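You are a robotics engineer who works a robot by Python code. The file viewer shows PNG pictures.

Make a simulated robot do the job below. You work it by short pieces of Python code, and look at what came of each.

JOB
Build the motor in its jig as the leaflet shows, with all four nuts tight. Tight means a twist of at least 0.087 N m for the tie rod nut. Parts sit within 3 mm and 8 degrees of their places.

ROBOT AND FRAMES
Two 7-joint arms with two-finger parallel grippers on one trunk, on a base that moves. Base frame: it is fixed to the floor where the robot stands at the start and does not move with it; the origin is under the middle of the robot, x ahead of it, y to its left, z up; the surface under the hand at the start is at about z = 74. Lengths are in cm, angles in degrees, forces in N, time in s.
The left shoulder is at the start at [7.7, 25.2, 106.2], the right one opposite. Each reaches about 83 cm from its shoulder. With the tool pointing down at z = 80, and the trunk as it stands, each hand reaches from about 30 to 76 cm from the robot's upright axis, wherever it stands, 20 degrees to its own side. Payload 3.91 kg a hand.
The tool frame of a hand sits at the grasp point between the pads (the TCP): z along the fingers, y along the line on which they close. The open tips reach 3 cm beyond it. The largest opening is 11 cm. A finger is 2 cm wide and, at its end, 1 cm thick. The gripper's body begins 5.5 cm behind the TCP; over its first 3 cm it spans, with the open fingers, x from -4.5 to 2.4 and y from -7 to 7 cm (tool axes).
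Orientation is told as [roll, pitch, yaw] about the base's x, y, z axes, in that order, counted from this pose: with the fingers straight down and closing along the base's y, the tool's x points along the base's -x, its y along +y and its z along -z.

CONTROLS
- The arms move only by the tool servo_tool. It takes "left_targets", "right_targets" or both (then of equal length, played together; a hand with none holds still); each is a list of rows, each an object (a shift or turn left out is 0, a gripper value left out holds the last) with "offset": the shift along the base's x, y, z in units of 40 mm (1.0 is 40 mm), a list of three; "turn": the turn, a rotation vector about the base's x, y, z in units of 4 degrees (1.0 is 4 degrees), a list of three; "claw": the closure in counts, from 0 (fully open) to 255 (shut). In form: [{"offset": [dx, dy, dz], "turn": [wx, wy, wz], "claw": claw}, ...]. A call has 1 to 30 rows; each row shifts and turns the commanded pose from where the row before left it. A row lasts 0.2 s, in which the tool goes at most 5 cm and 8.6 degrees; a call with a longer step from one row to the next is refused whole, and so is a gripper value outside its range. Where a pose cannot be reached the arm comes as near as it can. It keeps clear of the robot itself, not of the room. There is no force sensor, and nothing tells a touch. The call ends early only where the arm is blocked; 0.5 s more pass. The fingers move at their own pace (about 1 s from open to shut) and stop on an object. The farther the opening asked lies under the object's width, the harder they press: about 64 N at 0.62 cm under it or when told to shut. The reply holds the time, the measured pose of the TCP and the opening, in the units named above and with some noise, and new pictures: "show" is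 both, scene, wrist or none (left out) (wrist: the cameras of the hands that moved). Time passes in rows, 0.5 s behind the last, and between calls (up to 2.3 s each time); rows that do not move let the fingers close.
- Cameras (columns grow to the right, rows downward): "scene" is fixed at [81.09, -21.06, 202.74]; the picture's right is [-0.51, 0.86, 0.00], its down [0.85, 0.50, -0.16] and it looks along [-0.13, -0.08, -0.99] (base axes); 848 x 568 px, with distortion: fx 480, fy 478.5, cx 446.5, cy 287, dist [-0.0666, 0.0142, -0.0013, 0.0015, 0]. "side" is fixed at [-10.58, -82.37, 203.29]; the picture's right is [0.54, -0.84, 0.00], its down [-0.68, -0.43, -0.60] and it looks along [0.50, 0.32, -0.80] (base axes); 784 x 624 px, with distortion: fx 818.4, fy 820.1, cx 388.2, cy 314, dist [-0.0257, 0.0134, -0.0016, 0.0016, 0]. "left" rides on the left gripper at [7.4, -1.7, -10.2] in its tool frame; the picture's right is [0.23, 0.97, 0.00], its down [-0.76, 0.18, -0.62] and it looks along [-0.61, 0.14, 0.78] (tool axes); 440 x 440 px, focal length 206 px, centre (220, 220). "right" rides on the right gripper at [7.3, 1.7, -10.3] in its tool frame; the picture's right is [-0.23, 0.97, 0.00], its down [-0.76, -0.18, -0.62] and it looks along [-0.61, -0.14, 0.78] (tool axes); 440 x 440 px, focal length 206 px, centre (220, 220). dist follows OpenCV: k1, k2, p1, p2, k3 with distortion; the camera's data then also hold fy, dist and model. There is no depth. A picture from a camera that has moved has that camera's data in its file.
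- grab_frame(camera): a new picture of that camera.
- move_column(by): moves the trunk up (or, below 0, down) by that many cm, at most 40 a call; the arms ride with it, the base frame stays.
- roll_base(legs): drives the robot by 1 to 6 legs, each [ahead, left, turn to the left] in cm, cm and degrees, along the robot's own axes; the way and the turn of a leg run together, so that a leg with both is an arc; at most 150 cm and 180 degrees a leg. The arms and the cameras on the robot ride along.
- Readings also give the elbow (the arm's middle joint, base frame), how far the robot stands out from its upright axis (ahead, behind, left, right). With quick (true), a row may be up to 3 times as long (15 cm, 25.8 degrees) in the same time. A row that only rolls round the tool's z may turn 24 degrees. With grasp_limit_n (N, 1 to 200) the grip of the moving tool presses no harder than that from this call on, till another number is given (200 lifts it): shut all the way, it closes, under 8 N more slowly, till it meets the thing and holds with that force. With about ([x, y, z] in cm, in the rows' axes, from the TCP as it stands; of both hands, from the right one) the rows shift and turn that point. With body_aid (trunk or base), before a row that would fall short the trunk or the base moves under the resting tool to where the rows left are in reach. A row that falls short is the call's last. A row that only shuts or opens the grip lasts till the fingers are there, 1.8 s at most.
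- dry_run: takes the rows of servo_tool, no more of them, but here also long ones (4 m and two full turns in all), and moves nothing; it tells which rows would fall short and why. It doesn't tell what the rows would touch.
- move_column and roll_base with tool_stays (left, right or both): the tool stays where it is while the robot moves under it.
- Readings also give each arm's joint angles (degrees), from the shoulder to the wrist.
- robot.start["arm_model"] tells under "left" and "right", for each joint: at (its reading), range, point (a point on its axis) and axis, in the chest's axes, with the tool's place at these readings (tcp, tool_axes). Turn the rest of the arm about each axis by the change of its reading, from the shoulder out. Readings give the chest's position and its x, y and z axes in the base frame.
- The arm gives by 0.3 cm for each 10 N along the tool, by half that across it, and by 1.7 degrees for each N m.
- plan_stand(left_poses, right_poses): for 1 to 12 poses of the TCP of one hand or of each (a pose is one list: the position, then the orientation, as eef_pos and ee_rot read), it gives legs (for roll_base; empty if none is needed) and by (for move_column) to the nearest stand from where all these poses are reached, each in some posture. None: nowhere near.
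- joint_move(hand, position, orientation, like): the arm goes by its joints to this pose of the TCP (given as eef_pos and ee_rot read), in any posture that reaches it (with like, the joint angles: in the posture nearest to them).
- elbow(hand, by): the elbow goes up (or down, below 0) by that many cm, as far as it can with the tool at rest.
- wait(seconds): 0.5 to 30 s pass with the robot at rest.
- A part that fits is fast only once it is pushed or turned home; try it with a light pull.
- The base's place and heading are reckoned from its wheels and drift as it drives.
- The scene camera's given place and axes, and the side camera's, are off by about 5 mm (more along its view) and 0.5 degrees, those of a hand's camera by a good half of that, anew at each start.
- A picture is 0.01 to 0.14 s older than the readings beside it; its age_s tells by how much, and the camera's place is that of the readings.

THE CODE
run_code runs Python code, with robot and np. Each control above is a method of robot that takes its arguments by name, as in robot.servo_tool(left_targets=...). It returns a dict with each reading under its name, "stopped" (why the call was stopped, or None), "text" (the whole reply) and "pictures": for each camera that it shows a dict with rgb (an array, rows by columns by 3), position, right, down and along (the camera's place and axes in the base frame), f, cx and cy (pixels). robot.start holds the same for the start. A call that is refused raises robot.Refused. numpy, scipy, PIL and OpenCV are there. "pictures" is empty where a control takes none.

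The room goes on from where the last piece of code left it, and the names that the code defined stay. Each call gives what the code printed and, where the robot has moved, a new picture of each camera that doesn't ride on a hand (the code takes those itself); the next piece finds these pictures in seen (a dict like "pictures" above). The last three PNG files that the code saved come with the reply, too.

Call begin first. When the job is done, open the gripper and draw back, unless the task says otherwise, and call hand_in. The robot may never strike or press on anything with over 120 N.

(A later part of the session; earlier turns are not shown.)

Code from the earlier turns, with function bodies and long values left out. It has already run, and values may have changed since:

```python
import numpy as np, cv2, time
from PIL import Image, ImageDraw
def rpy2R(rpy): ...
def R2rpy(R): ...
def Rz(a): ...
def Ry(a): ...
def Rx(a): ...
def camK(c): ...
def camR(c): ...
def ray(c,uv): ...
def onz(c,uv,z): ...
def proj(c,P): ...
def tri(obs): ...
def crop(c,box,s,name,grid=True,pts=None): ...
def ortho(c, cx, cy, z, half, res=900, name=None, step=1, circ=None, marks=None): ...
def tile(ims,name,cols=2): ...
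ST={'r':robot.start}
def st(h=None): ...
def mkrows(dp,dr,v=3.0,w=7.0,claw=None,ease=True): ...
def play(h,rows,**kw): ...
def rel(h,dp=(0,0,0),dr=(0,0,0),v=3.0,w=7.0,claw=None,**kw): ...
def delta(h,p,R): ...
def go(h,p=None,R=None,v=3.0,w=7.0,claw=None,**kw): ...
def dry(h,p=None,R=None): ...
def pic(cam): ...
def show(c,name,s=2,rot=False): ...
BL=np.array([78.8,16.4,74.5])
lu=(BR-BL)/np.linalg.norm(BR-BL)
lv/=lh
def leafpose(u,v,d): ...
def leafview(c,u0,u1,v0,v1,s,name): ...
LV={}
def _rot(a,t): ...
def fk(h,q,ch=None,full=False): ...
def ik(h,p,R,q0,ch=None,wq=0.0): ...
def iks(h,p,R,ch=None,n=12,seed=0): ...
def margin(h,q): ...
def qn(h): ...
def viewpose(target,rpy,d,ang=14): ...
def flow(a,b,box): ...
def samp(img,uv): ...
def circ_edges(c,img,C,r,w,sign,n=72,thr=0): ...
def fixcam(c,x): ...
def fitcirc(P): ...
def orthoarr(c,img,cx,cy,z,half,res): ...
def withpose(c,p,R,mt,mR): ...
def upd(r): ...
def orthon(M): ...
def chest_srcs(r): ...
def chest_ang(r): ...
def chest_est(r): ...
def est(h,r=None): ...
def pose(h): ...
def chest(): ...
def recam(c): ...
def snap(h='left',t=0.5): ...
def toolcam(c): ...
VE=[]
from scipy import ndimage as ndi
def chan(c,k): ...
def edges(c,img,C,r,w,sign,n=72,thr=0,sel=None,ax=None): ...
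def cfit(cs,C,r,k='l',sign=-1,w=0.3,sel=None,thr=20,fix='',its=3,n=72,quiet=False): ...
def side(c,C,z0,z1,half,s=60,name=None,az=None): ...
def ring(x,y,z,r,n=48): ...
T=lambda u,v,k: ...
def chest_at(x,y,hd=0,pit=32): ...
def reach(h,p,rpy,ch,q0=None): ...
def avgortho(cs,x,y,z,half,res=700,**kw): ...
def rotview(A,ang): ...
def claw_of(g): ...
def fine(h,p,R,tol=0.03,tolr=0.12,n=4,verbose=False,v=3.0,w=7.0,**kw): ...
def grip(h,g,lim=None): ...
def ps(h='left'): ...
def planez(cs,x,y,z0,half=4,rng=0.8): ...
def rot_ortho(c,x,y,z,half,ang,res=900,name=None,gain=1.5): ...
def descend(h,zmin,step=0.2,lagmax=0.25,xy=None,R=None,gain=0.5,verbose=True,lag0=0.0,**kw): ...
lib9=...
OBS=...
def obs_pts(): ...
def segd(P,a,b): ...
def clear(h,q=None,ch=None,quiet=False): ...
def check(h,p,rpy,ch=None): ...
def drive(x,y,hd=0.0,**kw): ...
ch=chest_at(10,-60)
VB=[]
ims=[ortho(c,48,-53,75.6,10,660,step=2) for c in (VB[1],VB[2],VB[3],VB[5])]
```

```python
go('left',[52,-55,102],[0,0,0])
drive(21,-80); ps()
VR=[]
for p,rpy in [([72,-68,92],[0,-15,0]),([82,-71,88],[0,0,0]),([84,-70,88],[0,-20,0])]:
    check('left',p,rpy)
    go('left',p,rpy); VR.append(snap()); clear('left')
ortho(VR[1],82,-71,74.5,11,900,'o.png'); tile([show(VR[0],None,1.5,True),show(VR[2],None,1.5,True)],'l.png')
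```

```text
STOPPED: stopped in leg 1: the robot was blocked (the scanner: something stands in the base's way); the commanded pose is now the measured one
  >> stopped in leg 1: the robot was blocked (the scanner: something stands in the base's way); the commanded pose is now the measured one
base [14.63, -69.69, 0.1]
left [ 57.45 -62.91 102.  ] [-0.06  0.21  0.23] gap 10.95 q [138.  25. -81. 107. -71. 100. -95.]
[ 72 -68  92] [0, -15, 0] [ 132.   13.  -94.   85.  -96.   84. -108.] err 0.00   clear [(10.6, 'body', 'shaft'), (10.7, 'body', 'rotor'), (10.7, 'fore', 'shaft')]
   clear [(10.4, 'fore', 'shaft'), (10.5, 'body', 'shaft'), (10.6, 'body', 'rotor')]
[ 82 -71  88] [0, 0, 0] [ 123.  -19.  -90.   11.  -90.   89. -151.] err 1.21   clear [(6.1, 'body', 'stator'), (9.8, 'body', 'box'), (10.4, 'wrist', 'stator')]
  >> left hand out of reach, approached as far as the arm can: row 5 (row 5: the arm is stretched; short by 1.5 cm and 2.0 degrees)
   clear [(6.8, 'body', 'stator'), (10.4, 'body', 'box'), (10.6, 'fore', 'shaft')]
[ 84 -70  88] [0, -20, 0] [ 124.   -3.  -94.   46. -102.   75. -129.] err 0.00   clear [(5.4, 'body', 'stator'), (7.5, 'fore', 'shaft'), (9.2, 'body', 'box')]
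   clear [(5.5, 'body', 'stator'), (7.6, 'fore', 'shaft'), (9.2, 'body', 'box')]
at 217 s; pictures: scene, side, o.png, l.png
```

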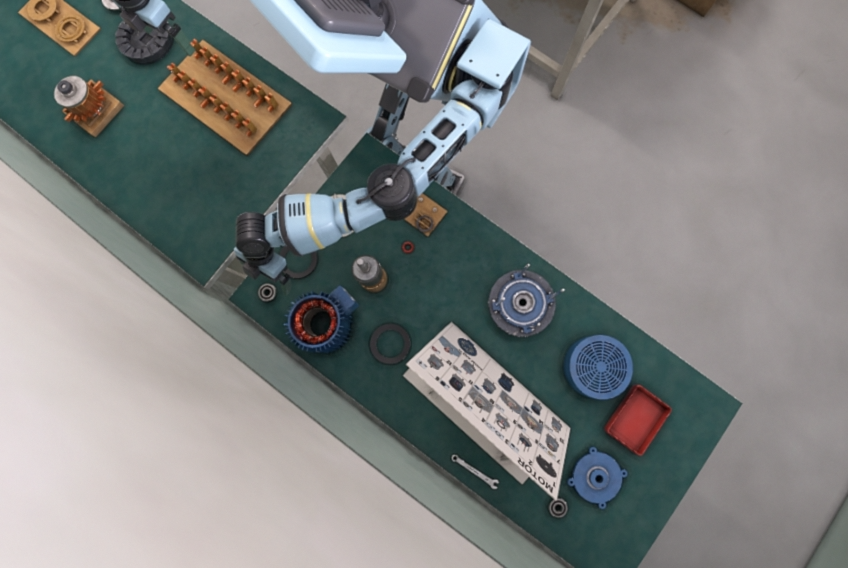

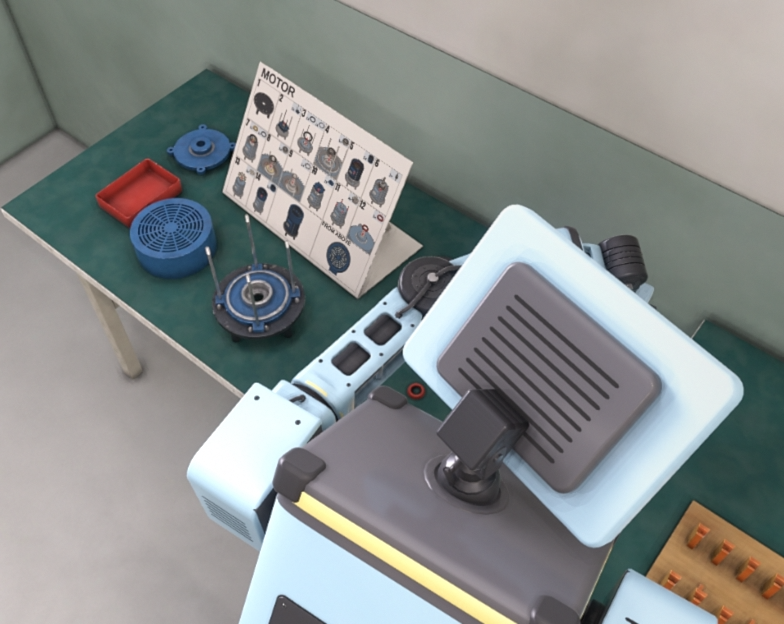

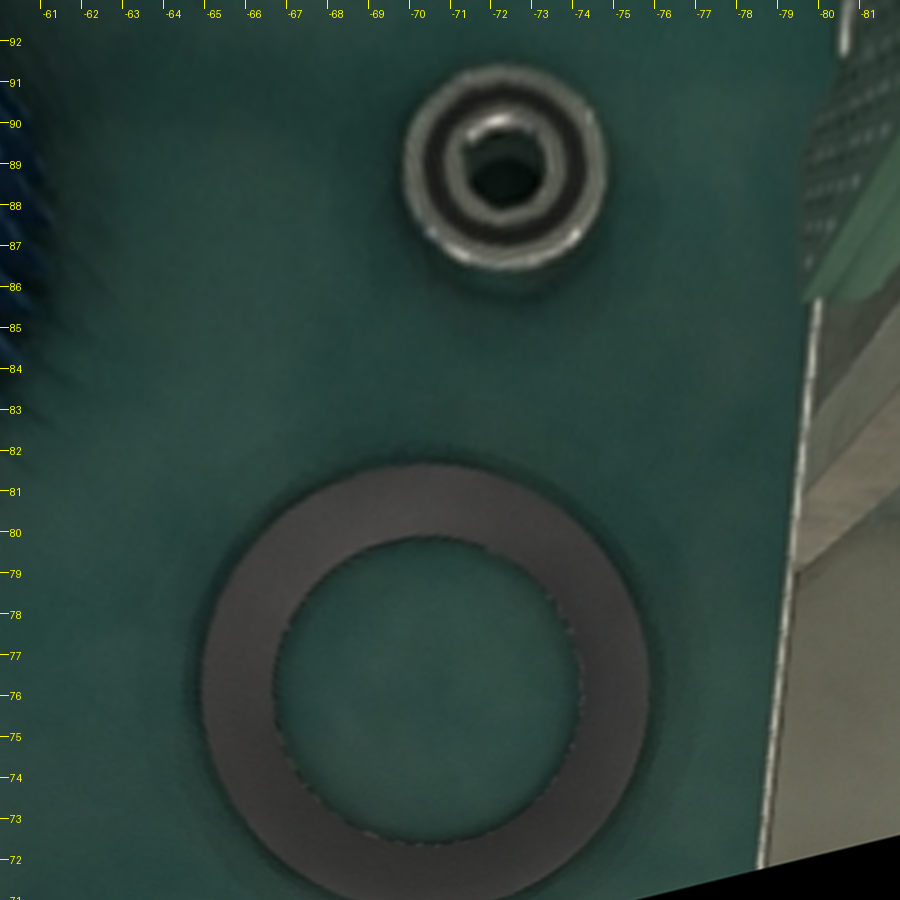

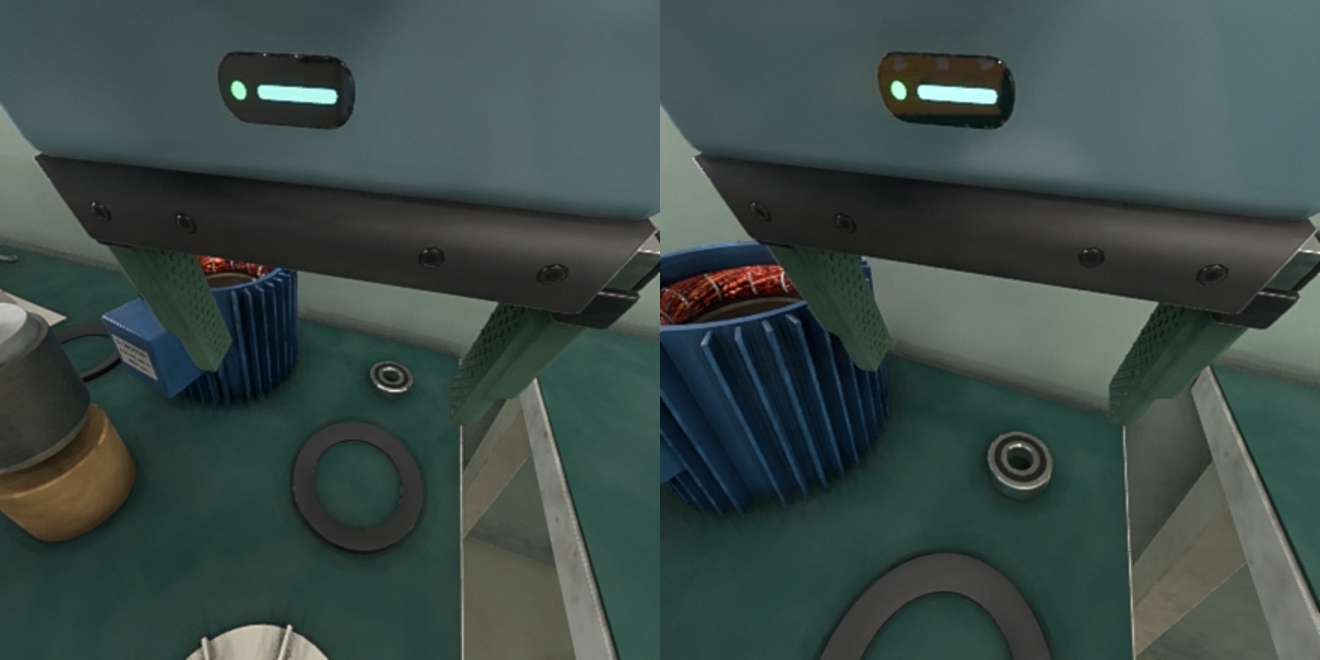

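```python
lib10 = r'''
class Halt(Exception): pass
def drive(x,y,hd=0.0,**kw):
    b=ST['r']['robot x, y, heading']; h0=chest_ang(ST['r'])[2]; d=Rz(-h0)@np.array([x-b[0],y-b[1],0])
    r=upd(robot.roll_base(legs=[[float(d[0]),float(d[1]),float(hd-h0) if abs(hd-h0)>1 else 0.0]],**kw)); print('base',r['robot x, y, heading'])
    if r['stopped']: raise Halt('drive stopped')
    return r
def play(h,rows,soft=False,**kw):
    r=None
    for i in range(0,len(rows),30):
        r=upd(robot.servo_tool(**{h+'_targets':rows[i:i+30]},**kw))
        if r['stopped'] or 'out of reach' in r['text']:
            if soft: break
            raise Halt('move stopped')
    return r
'''
open('lib10.py','w').write(lib10); exec(lib10)
go('left',[76,-70.4,88],[0,0,0]); VR.append(snap()); clear('left')
go('left',[76,-70.4,88],[0,0,60]); VR.append(snap()); clear('left')
go('left',[66,-70.4,84],[0,-30,0]); VR.append(snap()); clear('left')
go('left',[76,-70.4,88],[0,0,0])
print('ring'); cfit(VR,[76.2,-70.4,74.6],5.4,'g-r',1,0.4,sel=(90,180),thr=10); cfit(VR,[76.2,-70.4,74.6],3.75,'g-r',-1,0.4,sel=(0,80),thr=10); cfit(VR,[76.2,-70.4,74.],3.75,'g-r',-1,0.4,sel=(110,180),thr=10)
print('bear'); cfit(VR,[88.2,-72.3,75.4],2.35,'r',-1,0.4,sel=(90,180)); cfit(VR,[88.2,-72.3,75.4],1.9,'r',1,0.2); cfit(VR,[88.2,-72.3,75.4],1.0,'r',1,0.25,sel=(0,70))
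show(VR[-1],'l.png',2.5,True)
check('left',[76.2,-70.4,77.2],[0,0,0])
```

```text
clear [(7.8, 'fore', 'shaft'), (8.3, 'body', 'stator'), (10.3, 'body', 'box')]
   clear [(8.3, 'fore', 'shaft'), (11.1, 'body', 'stator'), (11.7, 'fore', 'rotor')]
   clear [(11.2, 'fore', 'shaft'), (12.6, 'body', 'rotor'), (13.0, 'fore', 'rotor')]
ring
circle [76.126, -70.415, 74.898, 5.401] n 211 med 0.038 inl 0.63
circle [76.132, -70.409, 74.312, 3.771] n 160 med 0.032 inl 0.72
circle [76.128, -70.423, 74.192, 3.766] n 165 med 0.034 inl 0.70
bear
circle [88.215, -72.329, 75.549, 2.352] n 212 med 0.032 inl 0.66
circle [88.28, -72.341, 75.475, 1.925] n 409 med 0.032 inl 0.68
circle [88.198, -72.326, 75.583, 1.008] n 161 med 0.030 inl 0.73
[ 76.2 -70.4  77.2] [0, 0, 0] [ 116.   -3.  -99.   48.  -88.   79. -130.] err 0.00   clear [(4.9, 'fore', 'shaft'), (5.5, 'fore', 'rotor'), (5.7, 'body', 'stator')]
at 226 s; pictures: scene, side, l.png
```

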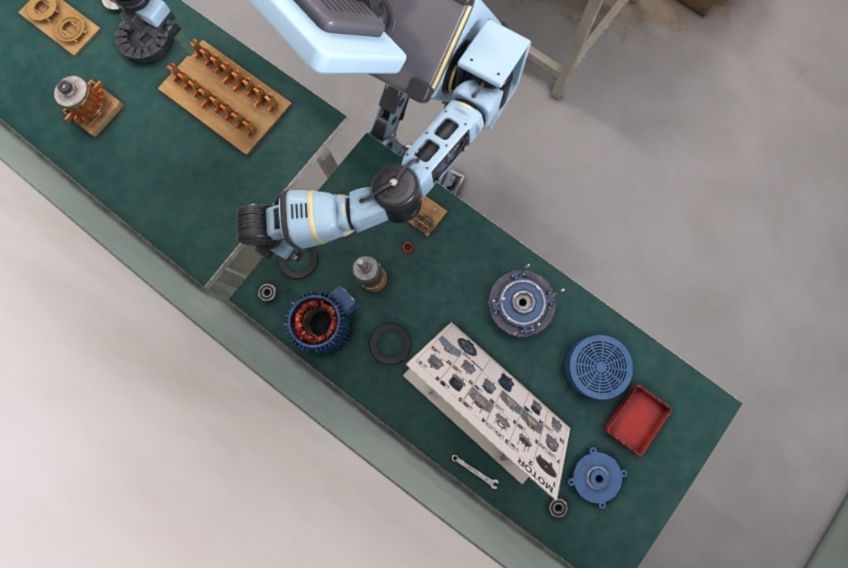

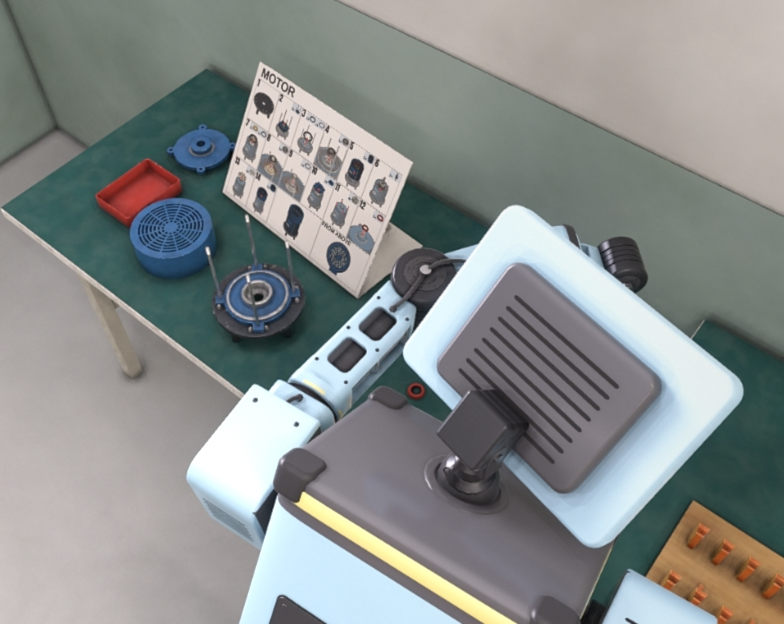

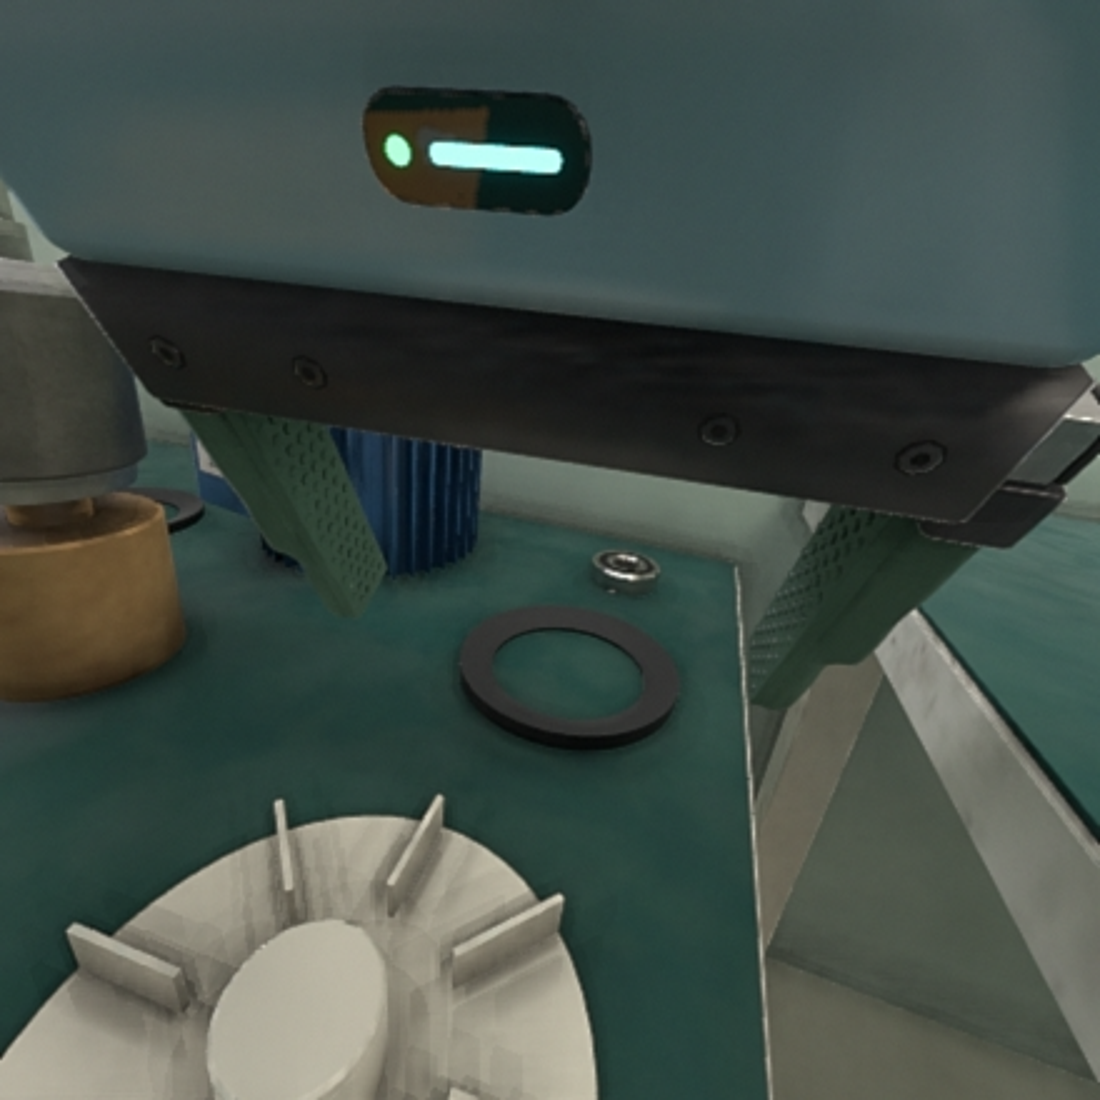

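```python
V1=[VE[0],VE[2],VE[3]]
cfit(V1,[83.6,-36.3,74.8],5.4,'g-r',1,0.7,sel=(90,180),thr=6,its=4); cfit(V1,[83.6,-36.3,74.2],3.77,'g-r',-1,0.6,thr=6,its=4)
a=ortho(VE[2],83.6,-36.3,74.4,7,450); b=ortho(VR[0],76.1,-70.4,74.4,7,450)
a=Image.fromarray(np.clip(np.array(a)*2.2,0,255).astype(np.uint8)); b=Image.fromarray(np.clip(np.array(b)*2.2,0,255).astype(np.uint8))
tile([a,b,side(VR[-1],[76.13,-70.41-0],68,80,6,37.5)],'t.png',3)
tile([leafview(LV[(21,22)],21,28,18,24.5,100,None),leafview(LV[(18,21)],7.3,14.5,9.5,16,100,None)],'t2.png')
```

```text
circle [83.59, -35.866, 74.765, 5.403] n 94 med 0.056 inl 0.49
circle [83.497, -35.867, 74.197, 3.68] n 213 med 0.068 inl 0.39
at 226 s; pictures: t.png, t2.png
```

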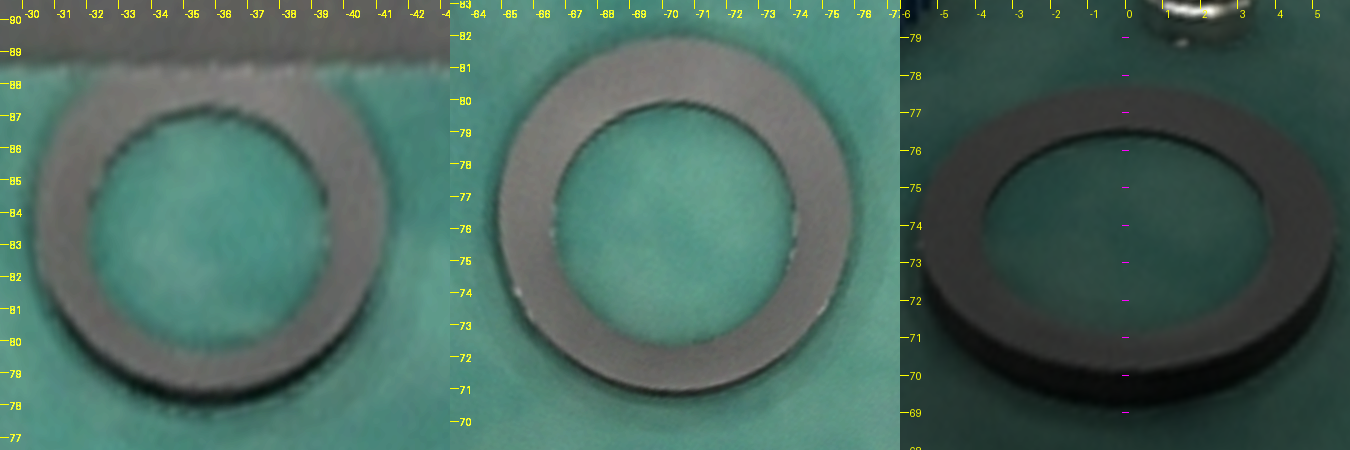

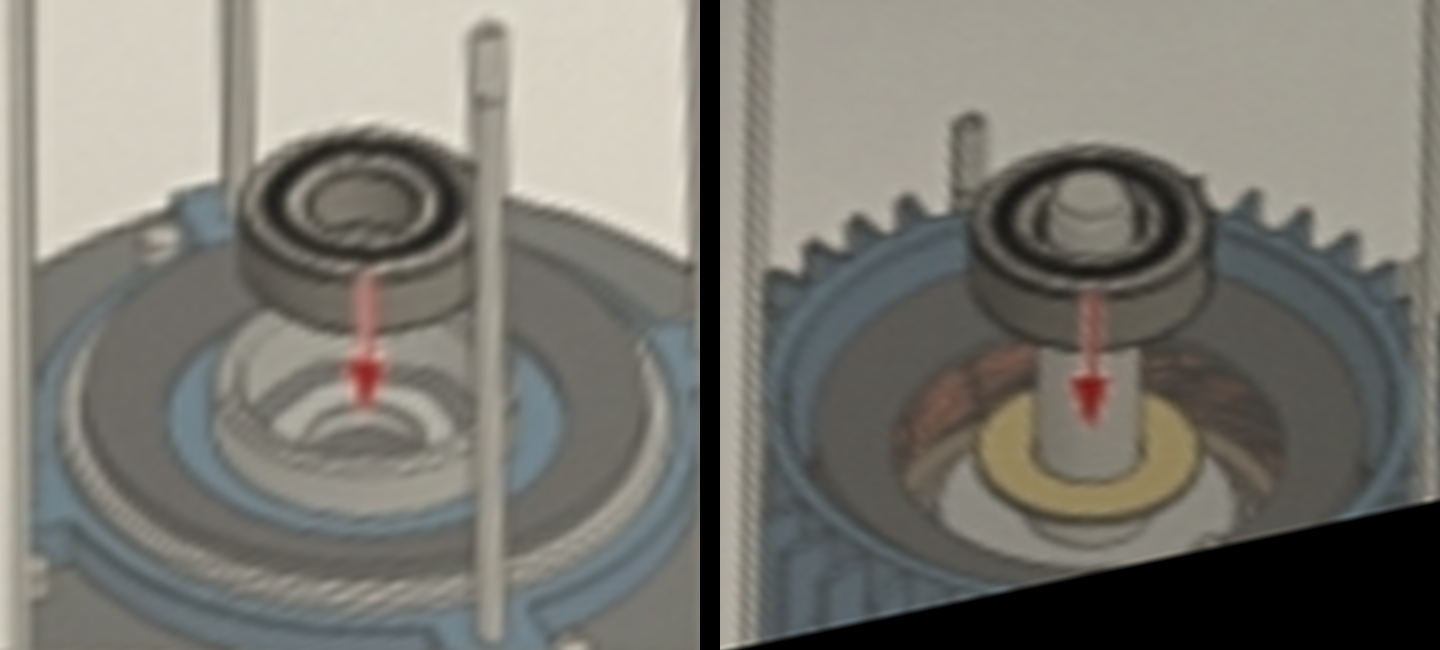

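```python
RG=np.array([76.13,-70.41])
go('left',[RG[0]-4.2,RG[1],80],[0,0,0],v=1.5); clear('left')
fine('left',[RG[0]-4.2,RG[1],77.8],[0,0,0],v=0.6,n=2); clear('left')
z,lag=descend('left',76.6,0.12,0.2,xy=[RG[0]-4.2,RG[1]]); ZT=z
rel('left',[0,0,lag+0.35]); fine('left',[RG[0]-4.2,RG[1],ZT+0.33],[0,0,0],n=2); ps()
c=snap(); a=cfit([c],[*RG,ZT-3+0.75],5.4,'g-r',1,0.4,thr=10,fix='z'); b=cfit([c],[*RG,ZT-3+0.15],3.77,'g-r',-1,0.4,thr=10,fix='z'); show(c,'l.png',2,True)
```

```text
clear [(5.4, 'fore', 'shaft'), (7.3, 'fore', 'rotor'), (8.4, 'body', 'box')]
   clear [(4.8, 'fore', 'shaft'), (6.0, 'fore', 'rotor'), (8.1, 'body', 'box')]
77.69(0.05|71.99,-70.45) 77.60(0.08|71.94,-70.49) 77.47(0.07|71.94,-70.52) 77.38(0.10|72.01,-70.35) 77.15(-0.02|71.95,-70.38) 77.08(0.04|72.09,-70.42) 77.03(0.11|72.07,-70.31) 77.00(0.20|71.97,-70.43)
left [ 71.91 -70.38  77.3 ] [ 0.08 -0.19 -0.33] gap 10.95 q [ 118.    3. -102.   65.  -89.   77. -119.]
circle [76.022, -70.445, 74.754, 5.484] n 51 med 0.060 inl 0.43
circle [76.232, -70.449, 74.154, 3.784] n 63 med 0.022 inl 0.78
at 236 s; pictures: scene, side, l.png
```

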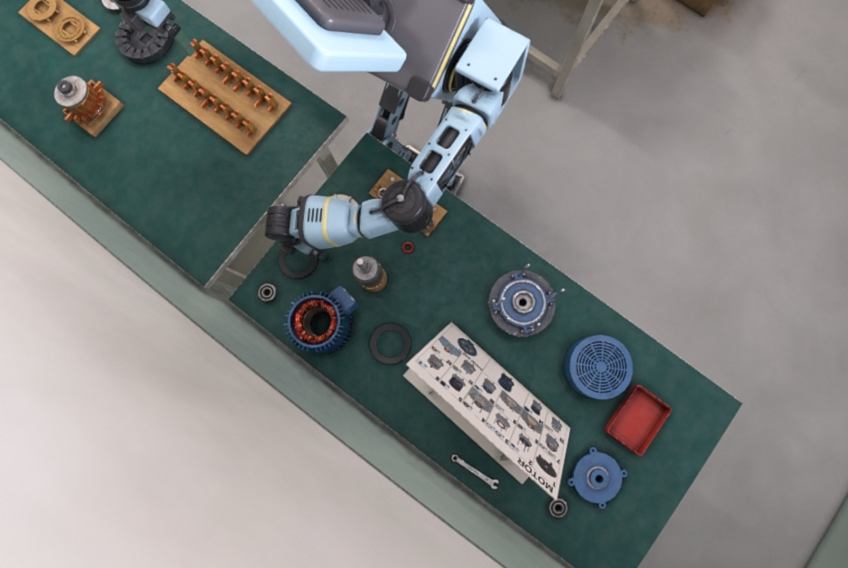

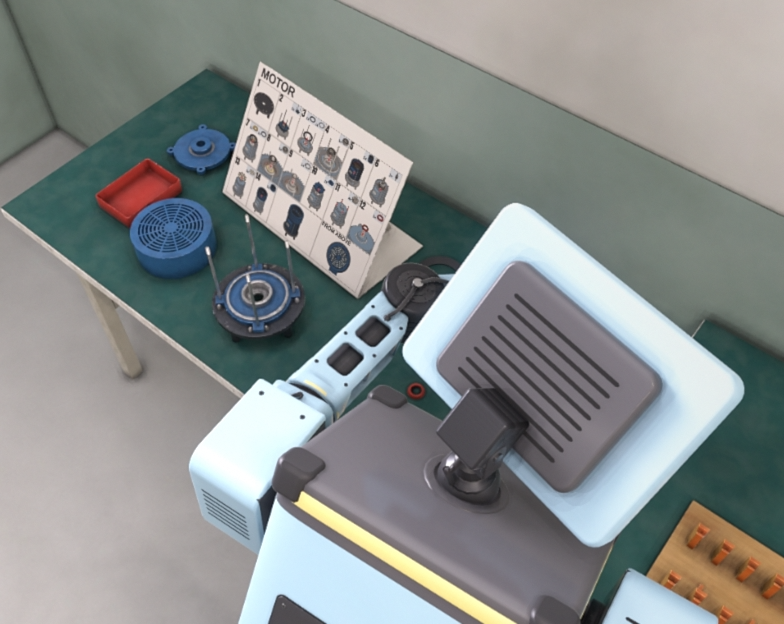

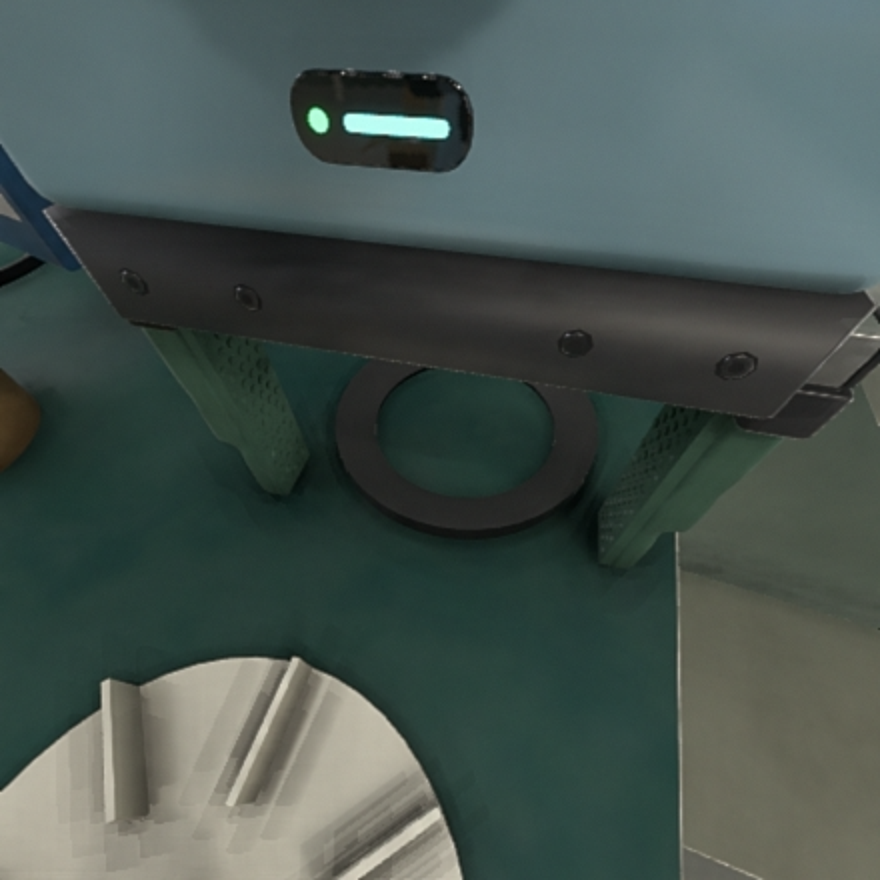

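```python
fine('left',[74.5,-70.43,77.3],[0,0,0],v=0.6,n=1)
fine('left',[76.15,-70.43,77.3],[0,0,0],v=0.4,n=2); ps()
c=snap(); b=cfit([c],[*RG,74.15],3.77,'g-r',-1,0.4,thr=10,fix='z')
print(grip('left',0,lim=15)); ps(); zg=pose('left')[0][2]
c0=snap(); rel('left',[0,0,2.0],v=0.5); c=snap(); print(c['gap'])
print(cfit([toolcam(c0)],[0,0,3.15],3.77,'g-r',-1,0.4,thr=10,fix='z'),cfit([toolcam(c)],[0,0,3.15],3.77,'g-r',-1,0.4,thr=10,fix='z'))
tile([show(c0,None,1.5,True),show(c,None,1.5,True)],'l.png')
```

```text
left [ 76.21 -70.44  77.37] [0.06 0.01 0.16] gap 10.95 q [ 116.   -3. -101.   47.  -87.   78. -130.]
circle [76.236, -70.397, 74.15, 3.818] n 72 med 0.022 inl 0.78
10.57
left [ 76.21 -70.44  77.37] [0.06 0.01 0.16] gap 10.57 q [ 116.   -3. -101.   47.  -87.   78. -130.]
10.54
circle [-0.003, -0.011, 3.15, 3.792] n 72 med 0.023 inl 0.86
circle [-0.034, 0.01, 3.15, 3.807] n 71 med 0.039 inl 0.61
[-0.   -0.01  3.15  3.79] [-0.03  0.01  3.15  3.81]
at 244 s; pictures: scene, side, l.png
```

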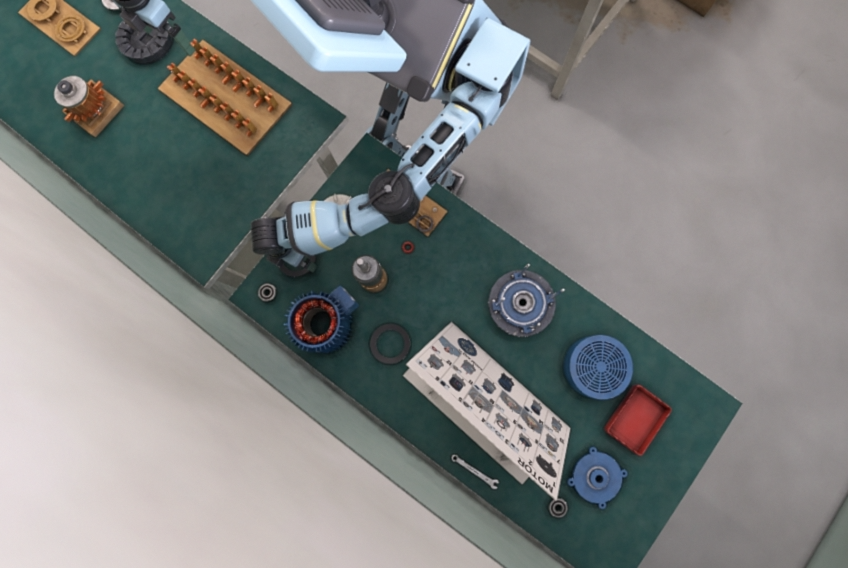

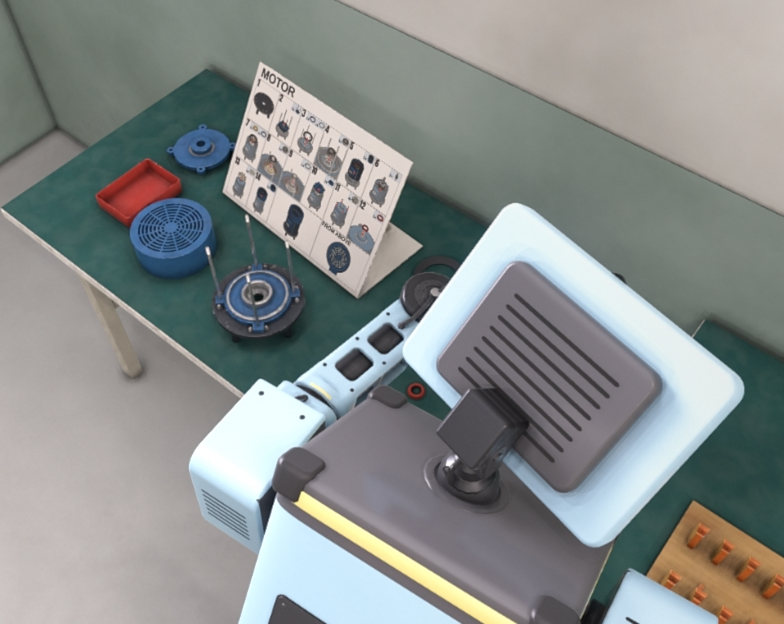

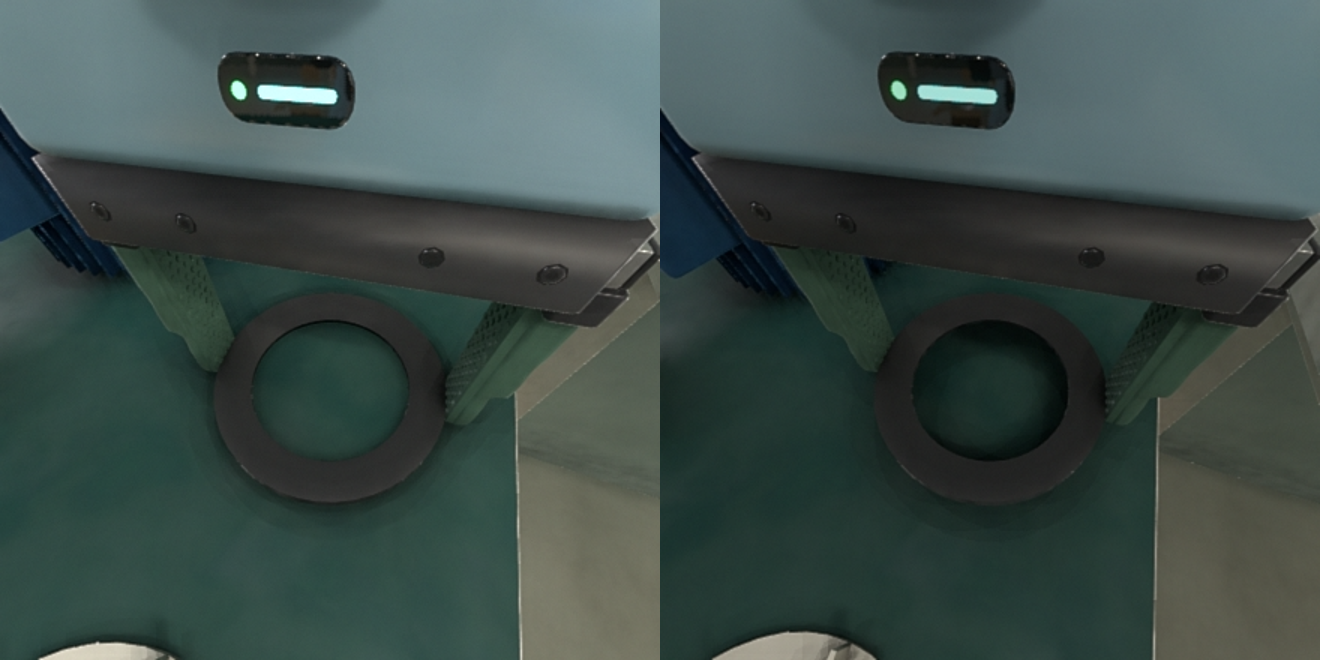

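```python
go('left',[72,-70,88],[0,0,0],v=1.5); go('left',[59,-62,103],[0,0,-6],v=2); print(ST['r']['left_finger_gap'])
drive(12.4,-20.2)
c=snap(); print(c['gap']); ps(); cfit([toolcam(c)],[0,0,3.15],3.77,'g-r',-1,0.4,thr=10,fix='z')
show(c,'l.png',2,True)
```

```text
10.54
base [12.15, -20.18, 0.9]
10.54
left [ 56.63 -12.35 102.95] [-0.36  0.03 -5.65] gap 10.54 q [ 141.   26.  -86.  104.  -70.   97. -106.]
circle [-0.003, -0.004, 3.15, 3.82] n 56 med 0.036 inl 0.59
at 253 s; pictures: scene, side, l.png
```

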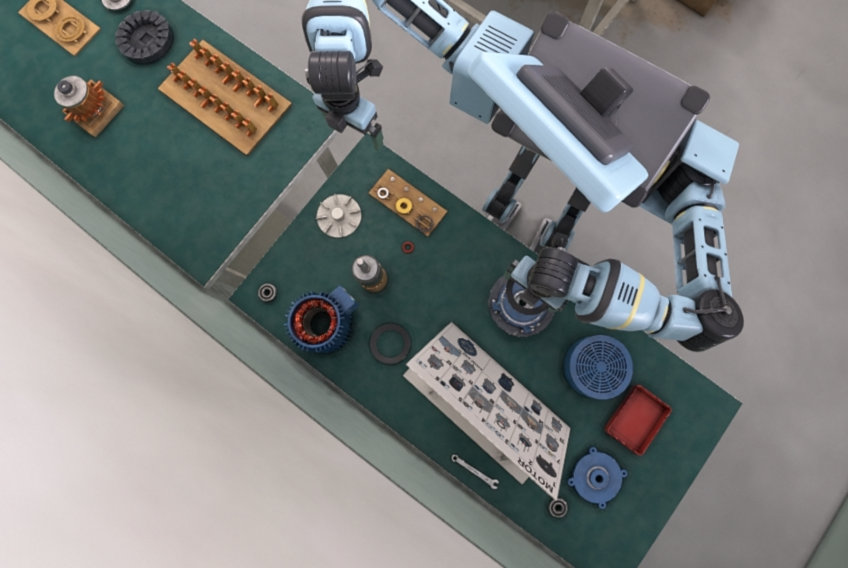

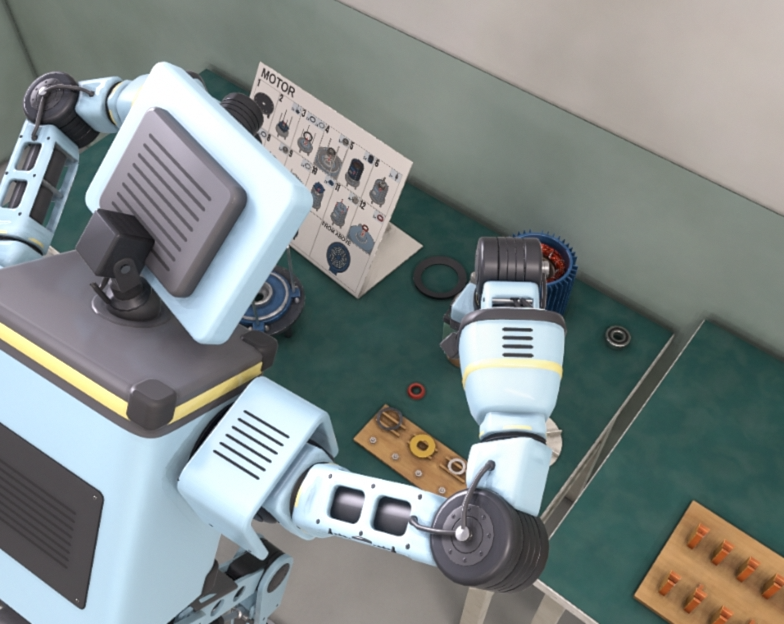

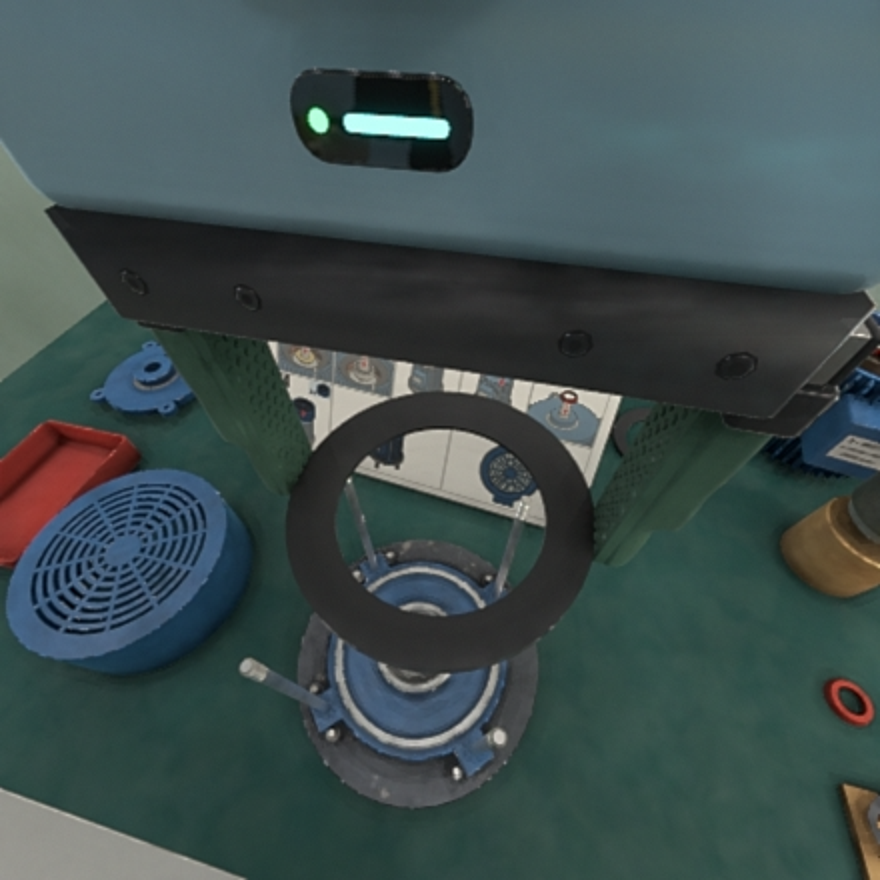

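```python
lib11 = r'''
def csearch(c,C,r,k,sign,rng=2.0,step=0.1,d=0.15,n=72):
    img=ndi.gaussian_filter(chan(c,k),0.7); g=np.arange(-rng,rng+1e-6,step); X,Y=np.meshgrid(g,g,indexing='ij'); X=X.ravel(); Y=Y.ravel(); V=[]
    for rr in (r-d,r+d):
        P=ring(*C,rr,n)[None]+np.c_[X,Y,0*X][:,None,:]; uv=proj(c,P.reshape(-1,3)); V.append(ndi.map_coordinates(img,[uv[:,1],uv[:,0]],order=1,mode='nearest').reshape(len(X),n))
    S=np.clip((V[1]-V[0])*sign,-15,15).mean(1); i=S.argmax(); return np.array([C[0]+X[i],C[1]+Y[i],C[2]])
def locshield(c,g,rng=2.0):
    C=csearch(c,[g[0],g[1],80.87],5.87,'r',-1,rng)
    a=cfit([c],C,5.88,'r',-1,0.25,fix='zr',thr=60); b=cfit([c],[a[0],a[1],79.54],8.85,'g-r',1,0.3,fix='zr',thr=25)
    return a[:2],b[:2]
'''
open('lib11.py','w').write(lib11); exec(lib11)
a,b=locshield(c,[56.66,-11.28])
fine('left',[*a,99.5],[0,0,-6],n=1,v=1.5); c=snap(); a,b=locshield(c,a,0.5)
rot_ortho(c,*a,80.3,10,39,800,'o.png')
```

```text
circle [55.603, -10.897, 80.87, 5.88] n 56 med 0.030 inl 0.61
circle [55.666, -10.886, 79.54, 8.85] n 59 med 0.028 inl 0.78
circle [55.605, -10.919, 80.87, 5.88] n 58 med 0.020 inl 0.72
circle [55.676, -10.877, 79.54, 8.85] n 57 med 0.031 inl 0.77
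at 255 s; pictures: scene, side, o.png
```

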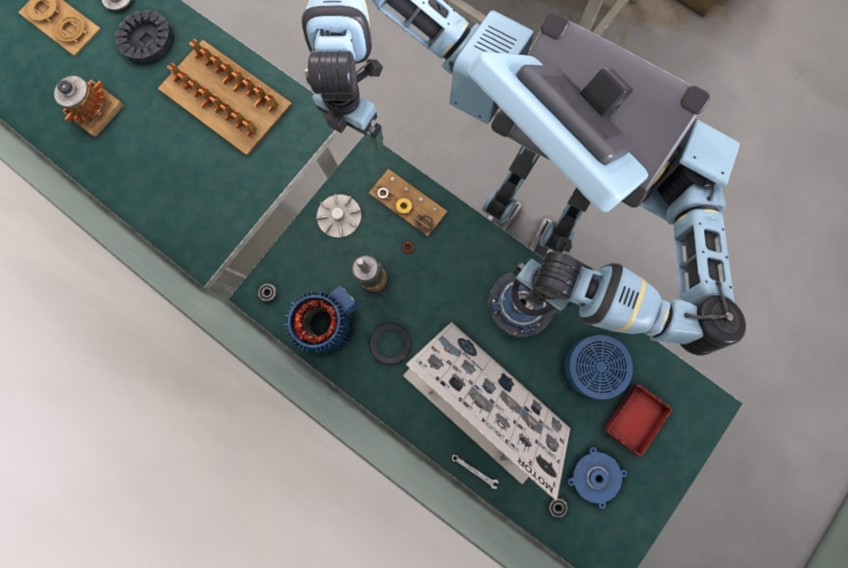

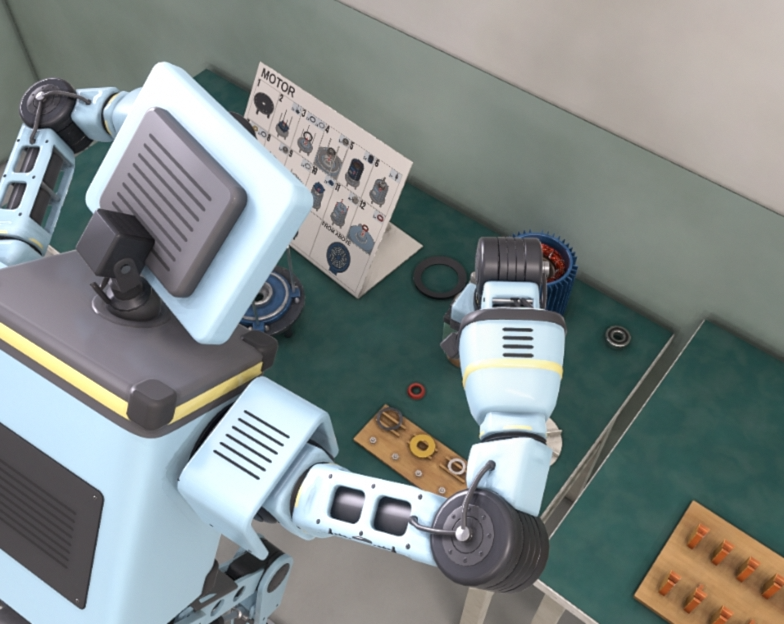

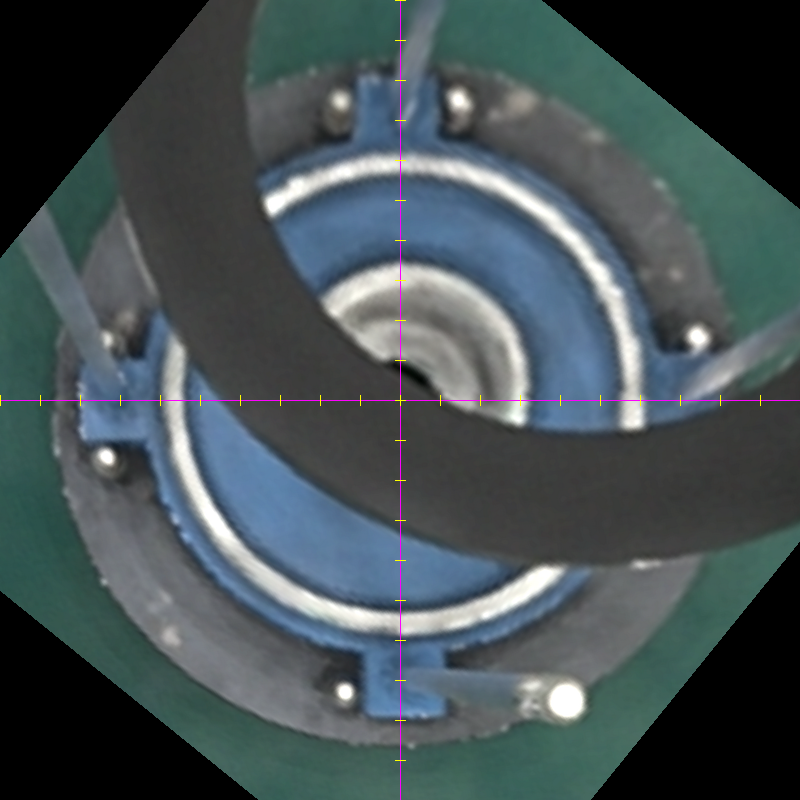

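```python
M=a.copy(); OBS['motor']=(M[0],M[1],7.5,95.3)
go('left',[*M,92],[0,0,-5.5],v=1.2); fine('left',[*M,85.5],[0,0,-5.5],v=1.0,n=2); ps()
c=snap(); a,b=locshield(c,M,0.3); d=cfit([c],[*M,81.6],2.92,'r',-1,0.25,fix='z',sel=(50,180)); e=cfit([c],[*M,79.97],1.05,'r',1,0.25,fix='z',sel=(0,90))
print(cfit([toolcam(c)],[0,0,3.15],3.77,'g-r',-1,0.4,thr=10,fix='z'))
show(c,'l.png',2,True)
```

```text
left [ 55.58 -10.95  85.54] [ 0.23  0.35 -5.32] gap 10.54 q [ 127.   29.  -98.  114.  -89.   83. -102.]
circle [55.601, -10.851, 80.87, 5.88] n 32 med 0.011 inl 0.97
circle [55.682, -10.838, 79.54, 8.85] n 61 med 0.019 inl 0.79
circle [55.67, -10.825, 81.6, 2.939] n 52 med 0.019 inl 0.77
circle [55.731, -10.827, 79.97, 1.1] n 36 med 0.006 inl 1.00
circle [0.023, 0.002, 3.15, 3.776] n 72 med 0.031 inl 0.72
[0.02 0.   3.15 3.78]
at 260 s; pictures: scene, side, l.png
```

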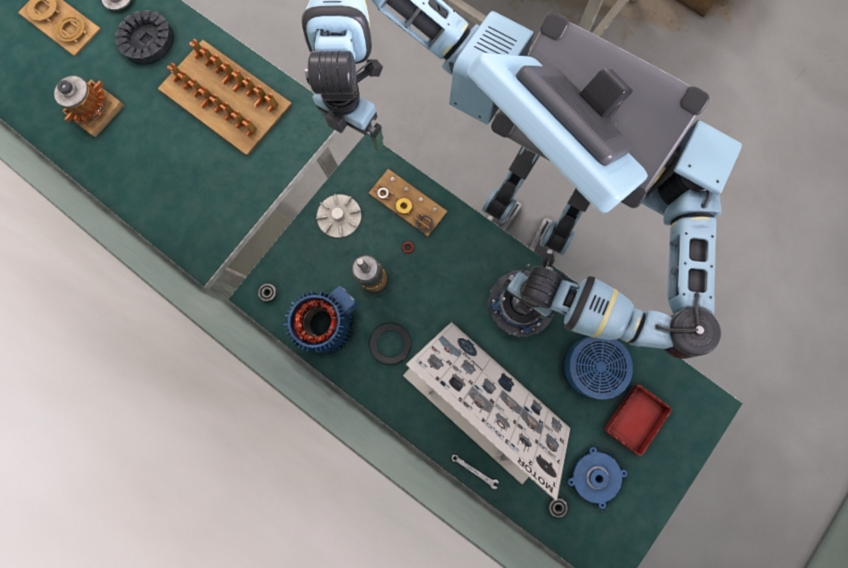

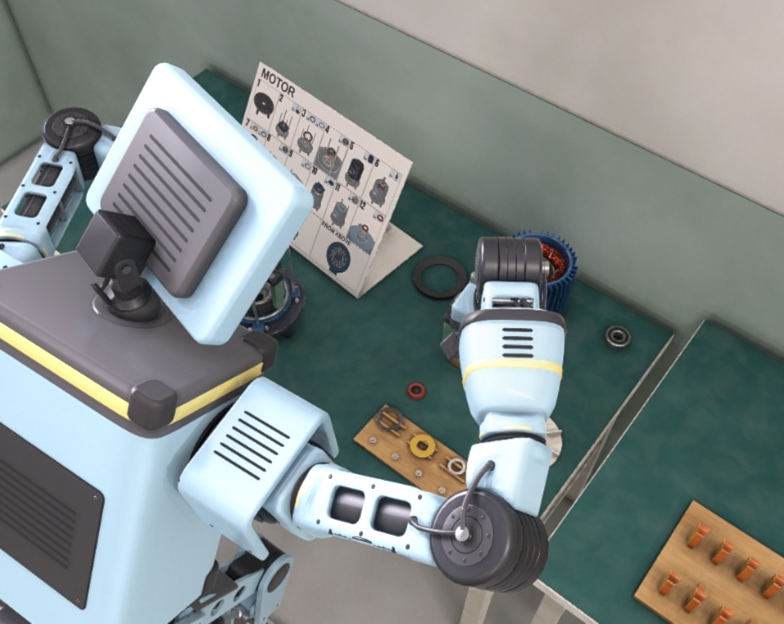

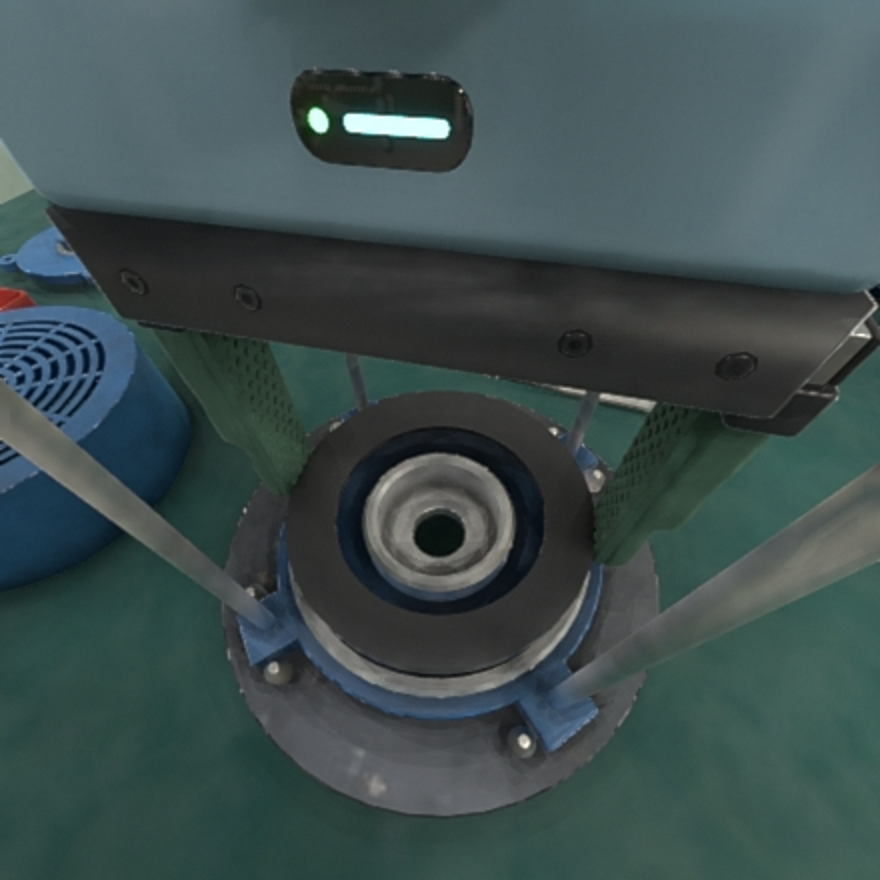

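```python
M=np.array([55.66,-10.84])
fine('left',[*M,84.5],[0,0,-5.5],v=0.5,n=3); ps()
z,lag=descend('left',83.5,0.12,0.22,xy=M); ps()
c=snap(); print(cfit([toolcam(c)],[0,0,3.15],3.77,'r-g',1,0.4,thr=10,fix='z')); ortho(c,*M,80.9,7,900,'o.png')
```

```text
left [ 55.63 -10.82  84.45] [-0.18  0.04 -5.8 ] gap 10.54 q [ 125.   30.  -99.  114.  -90.   82. -102.]
84.33(0.00|55.61,-10.81) 84.27(0.06|55.64,-10.83) 84.10(0.01|55.63,-10.78) 83.90(-0.08|55.66,-10.87) 83.91(0.06|55.70,-10.87) 83.87(0.14|55.69,-10.89) 83.88(0.26|55.66,-10.84)
left [ 55.66 -10.84  83.88] [-0.02  0.   -5.79] gap 10.51 q [ 125.   29.  -99.  114.  -91.   82. -102.]
circle [-0.044, 0.032, 3.15, 3.824] n 59 med 0.036 inl 0.66
[-0.04  0.03  3.15  3.82]
at 266 s; pictures: scene, side, o.png
```

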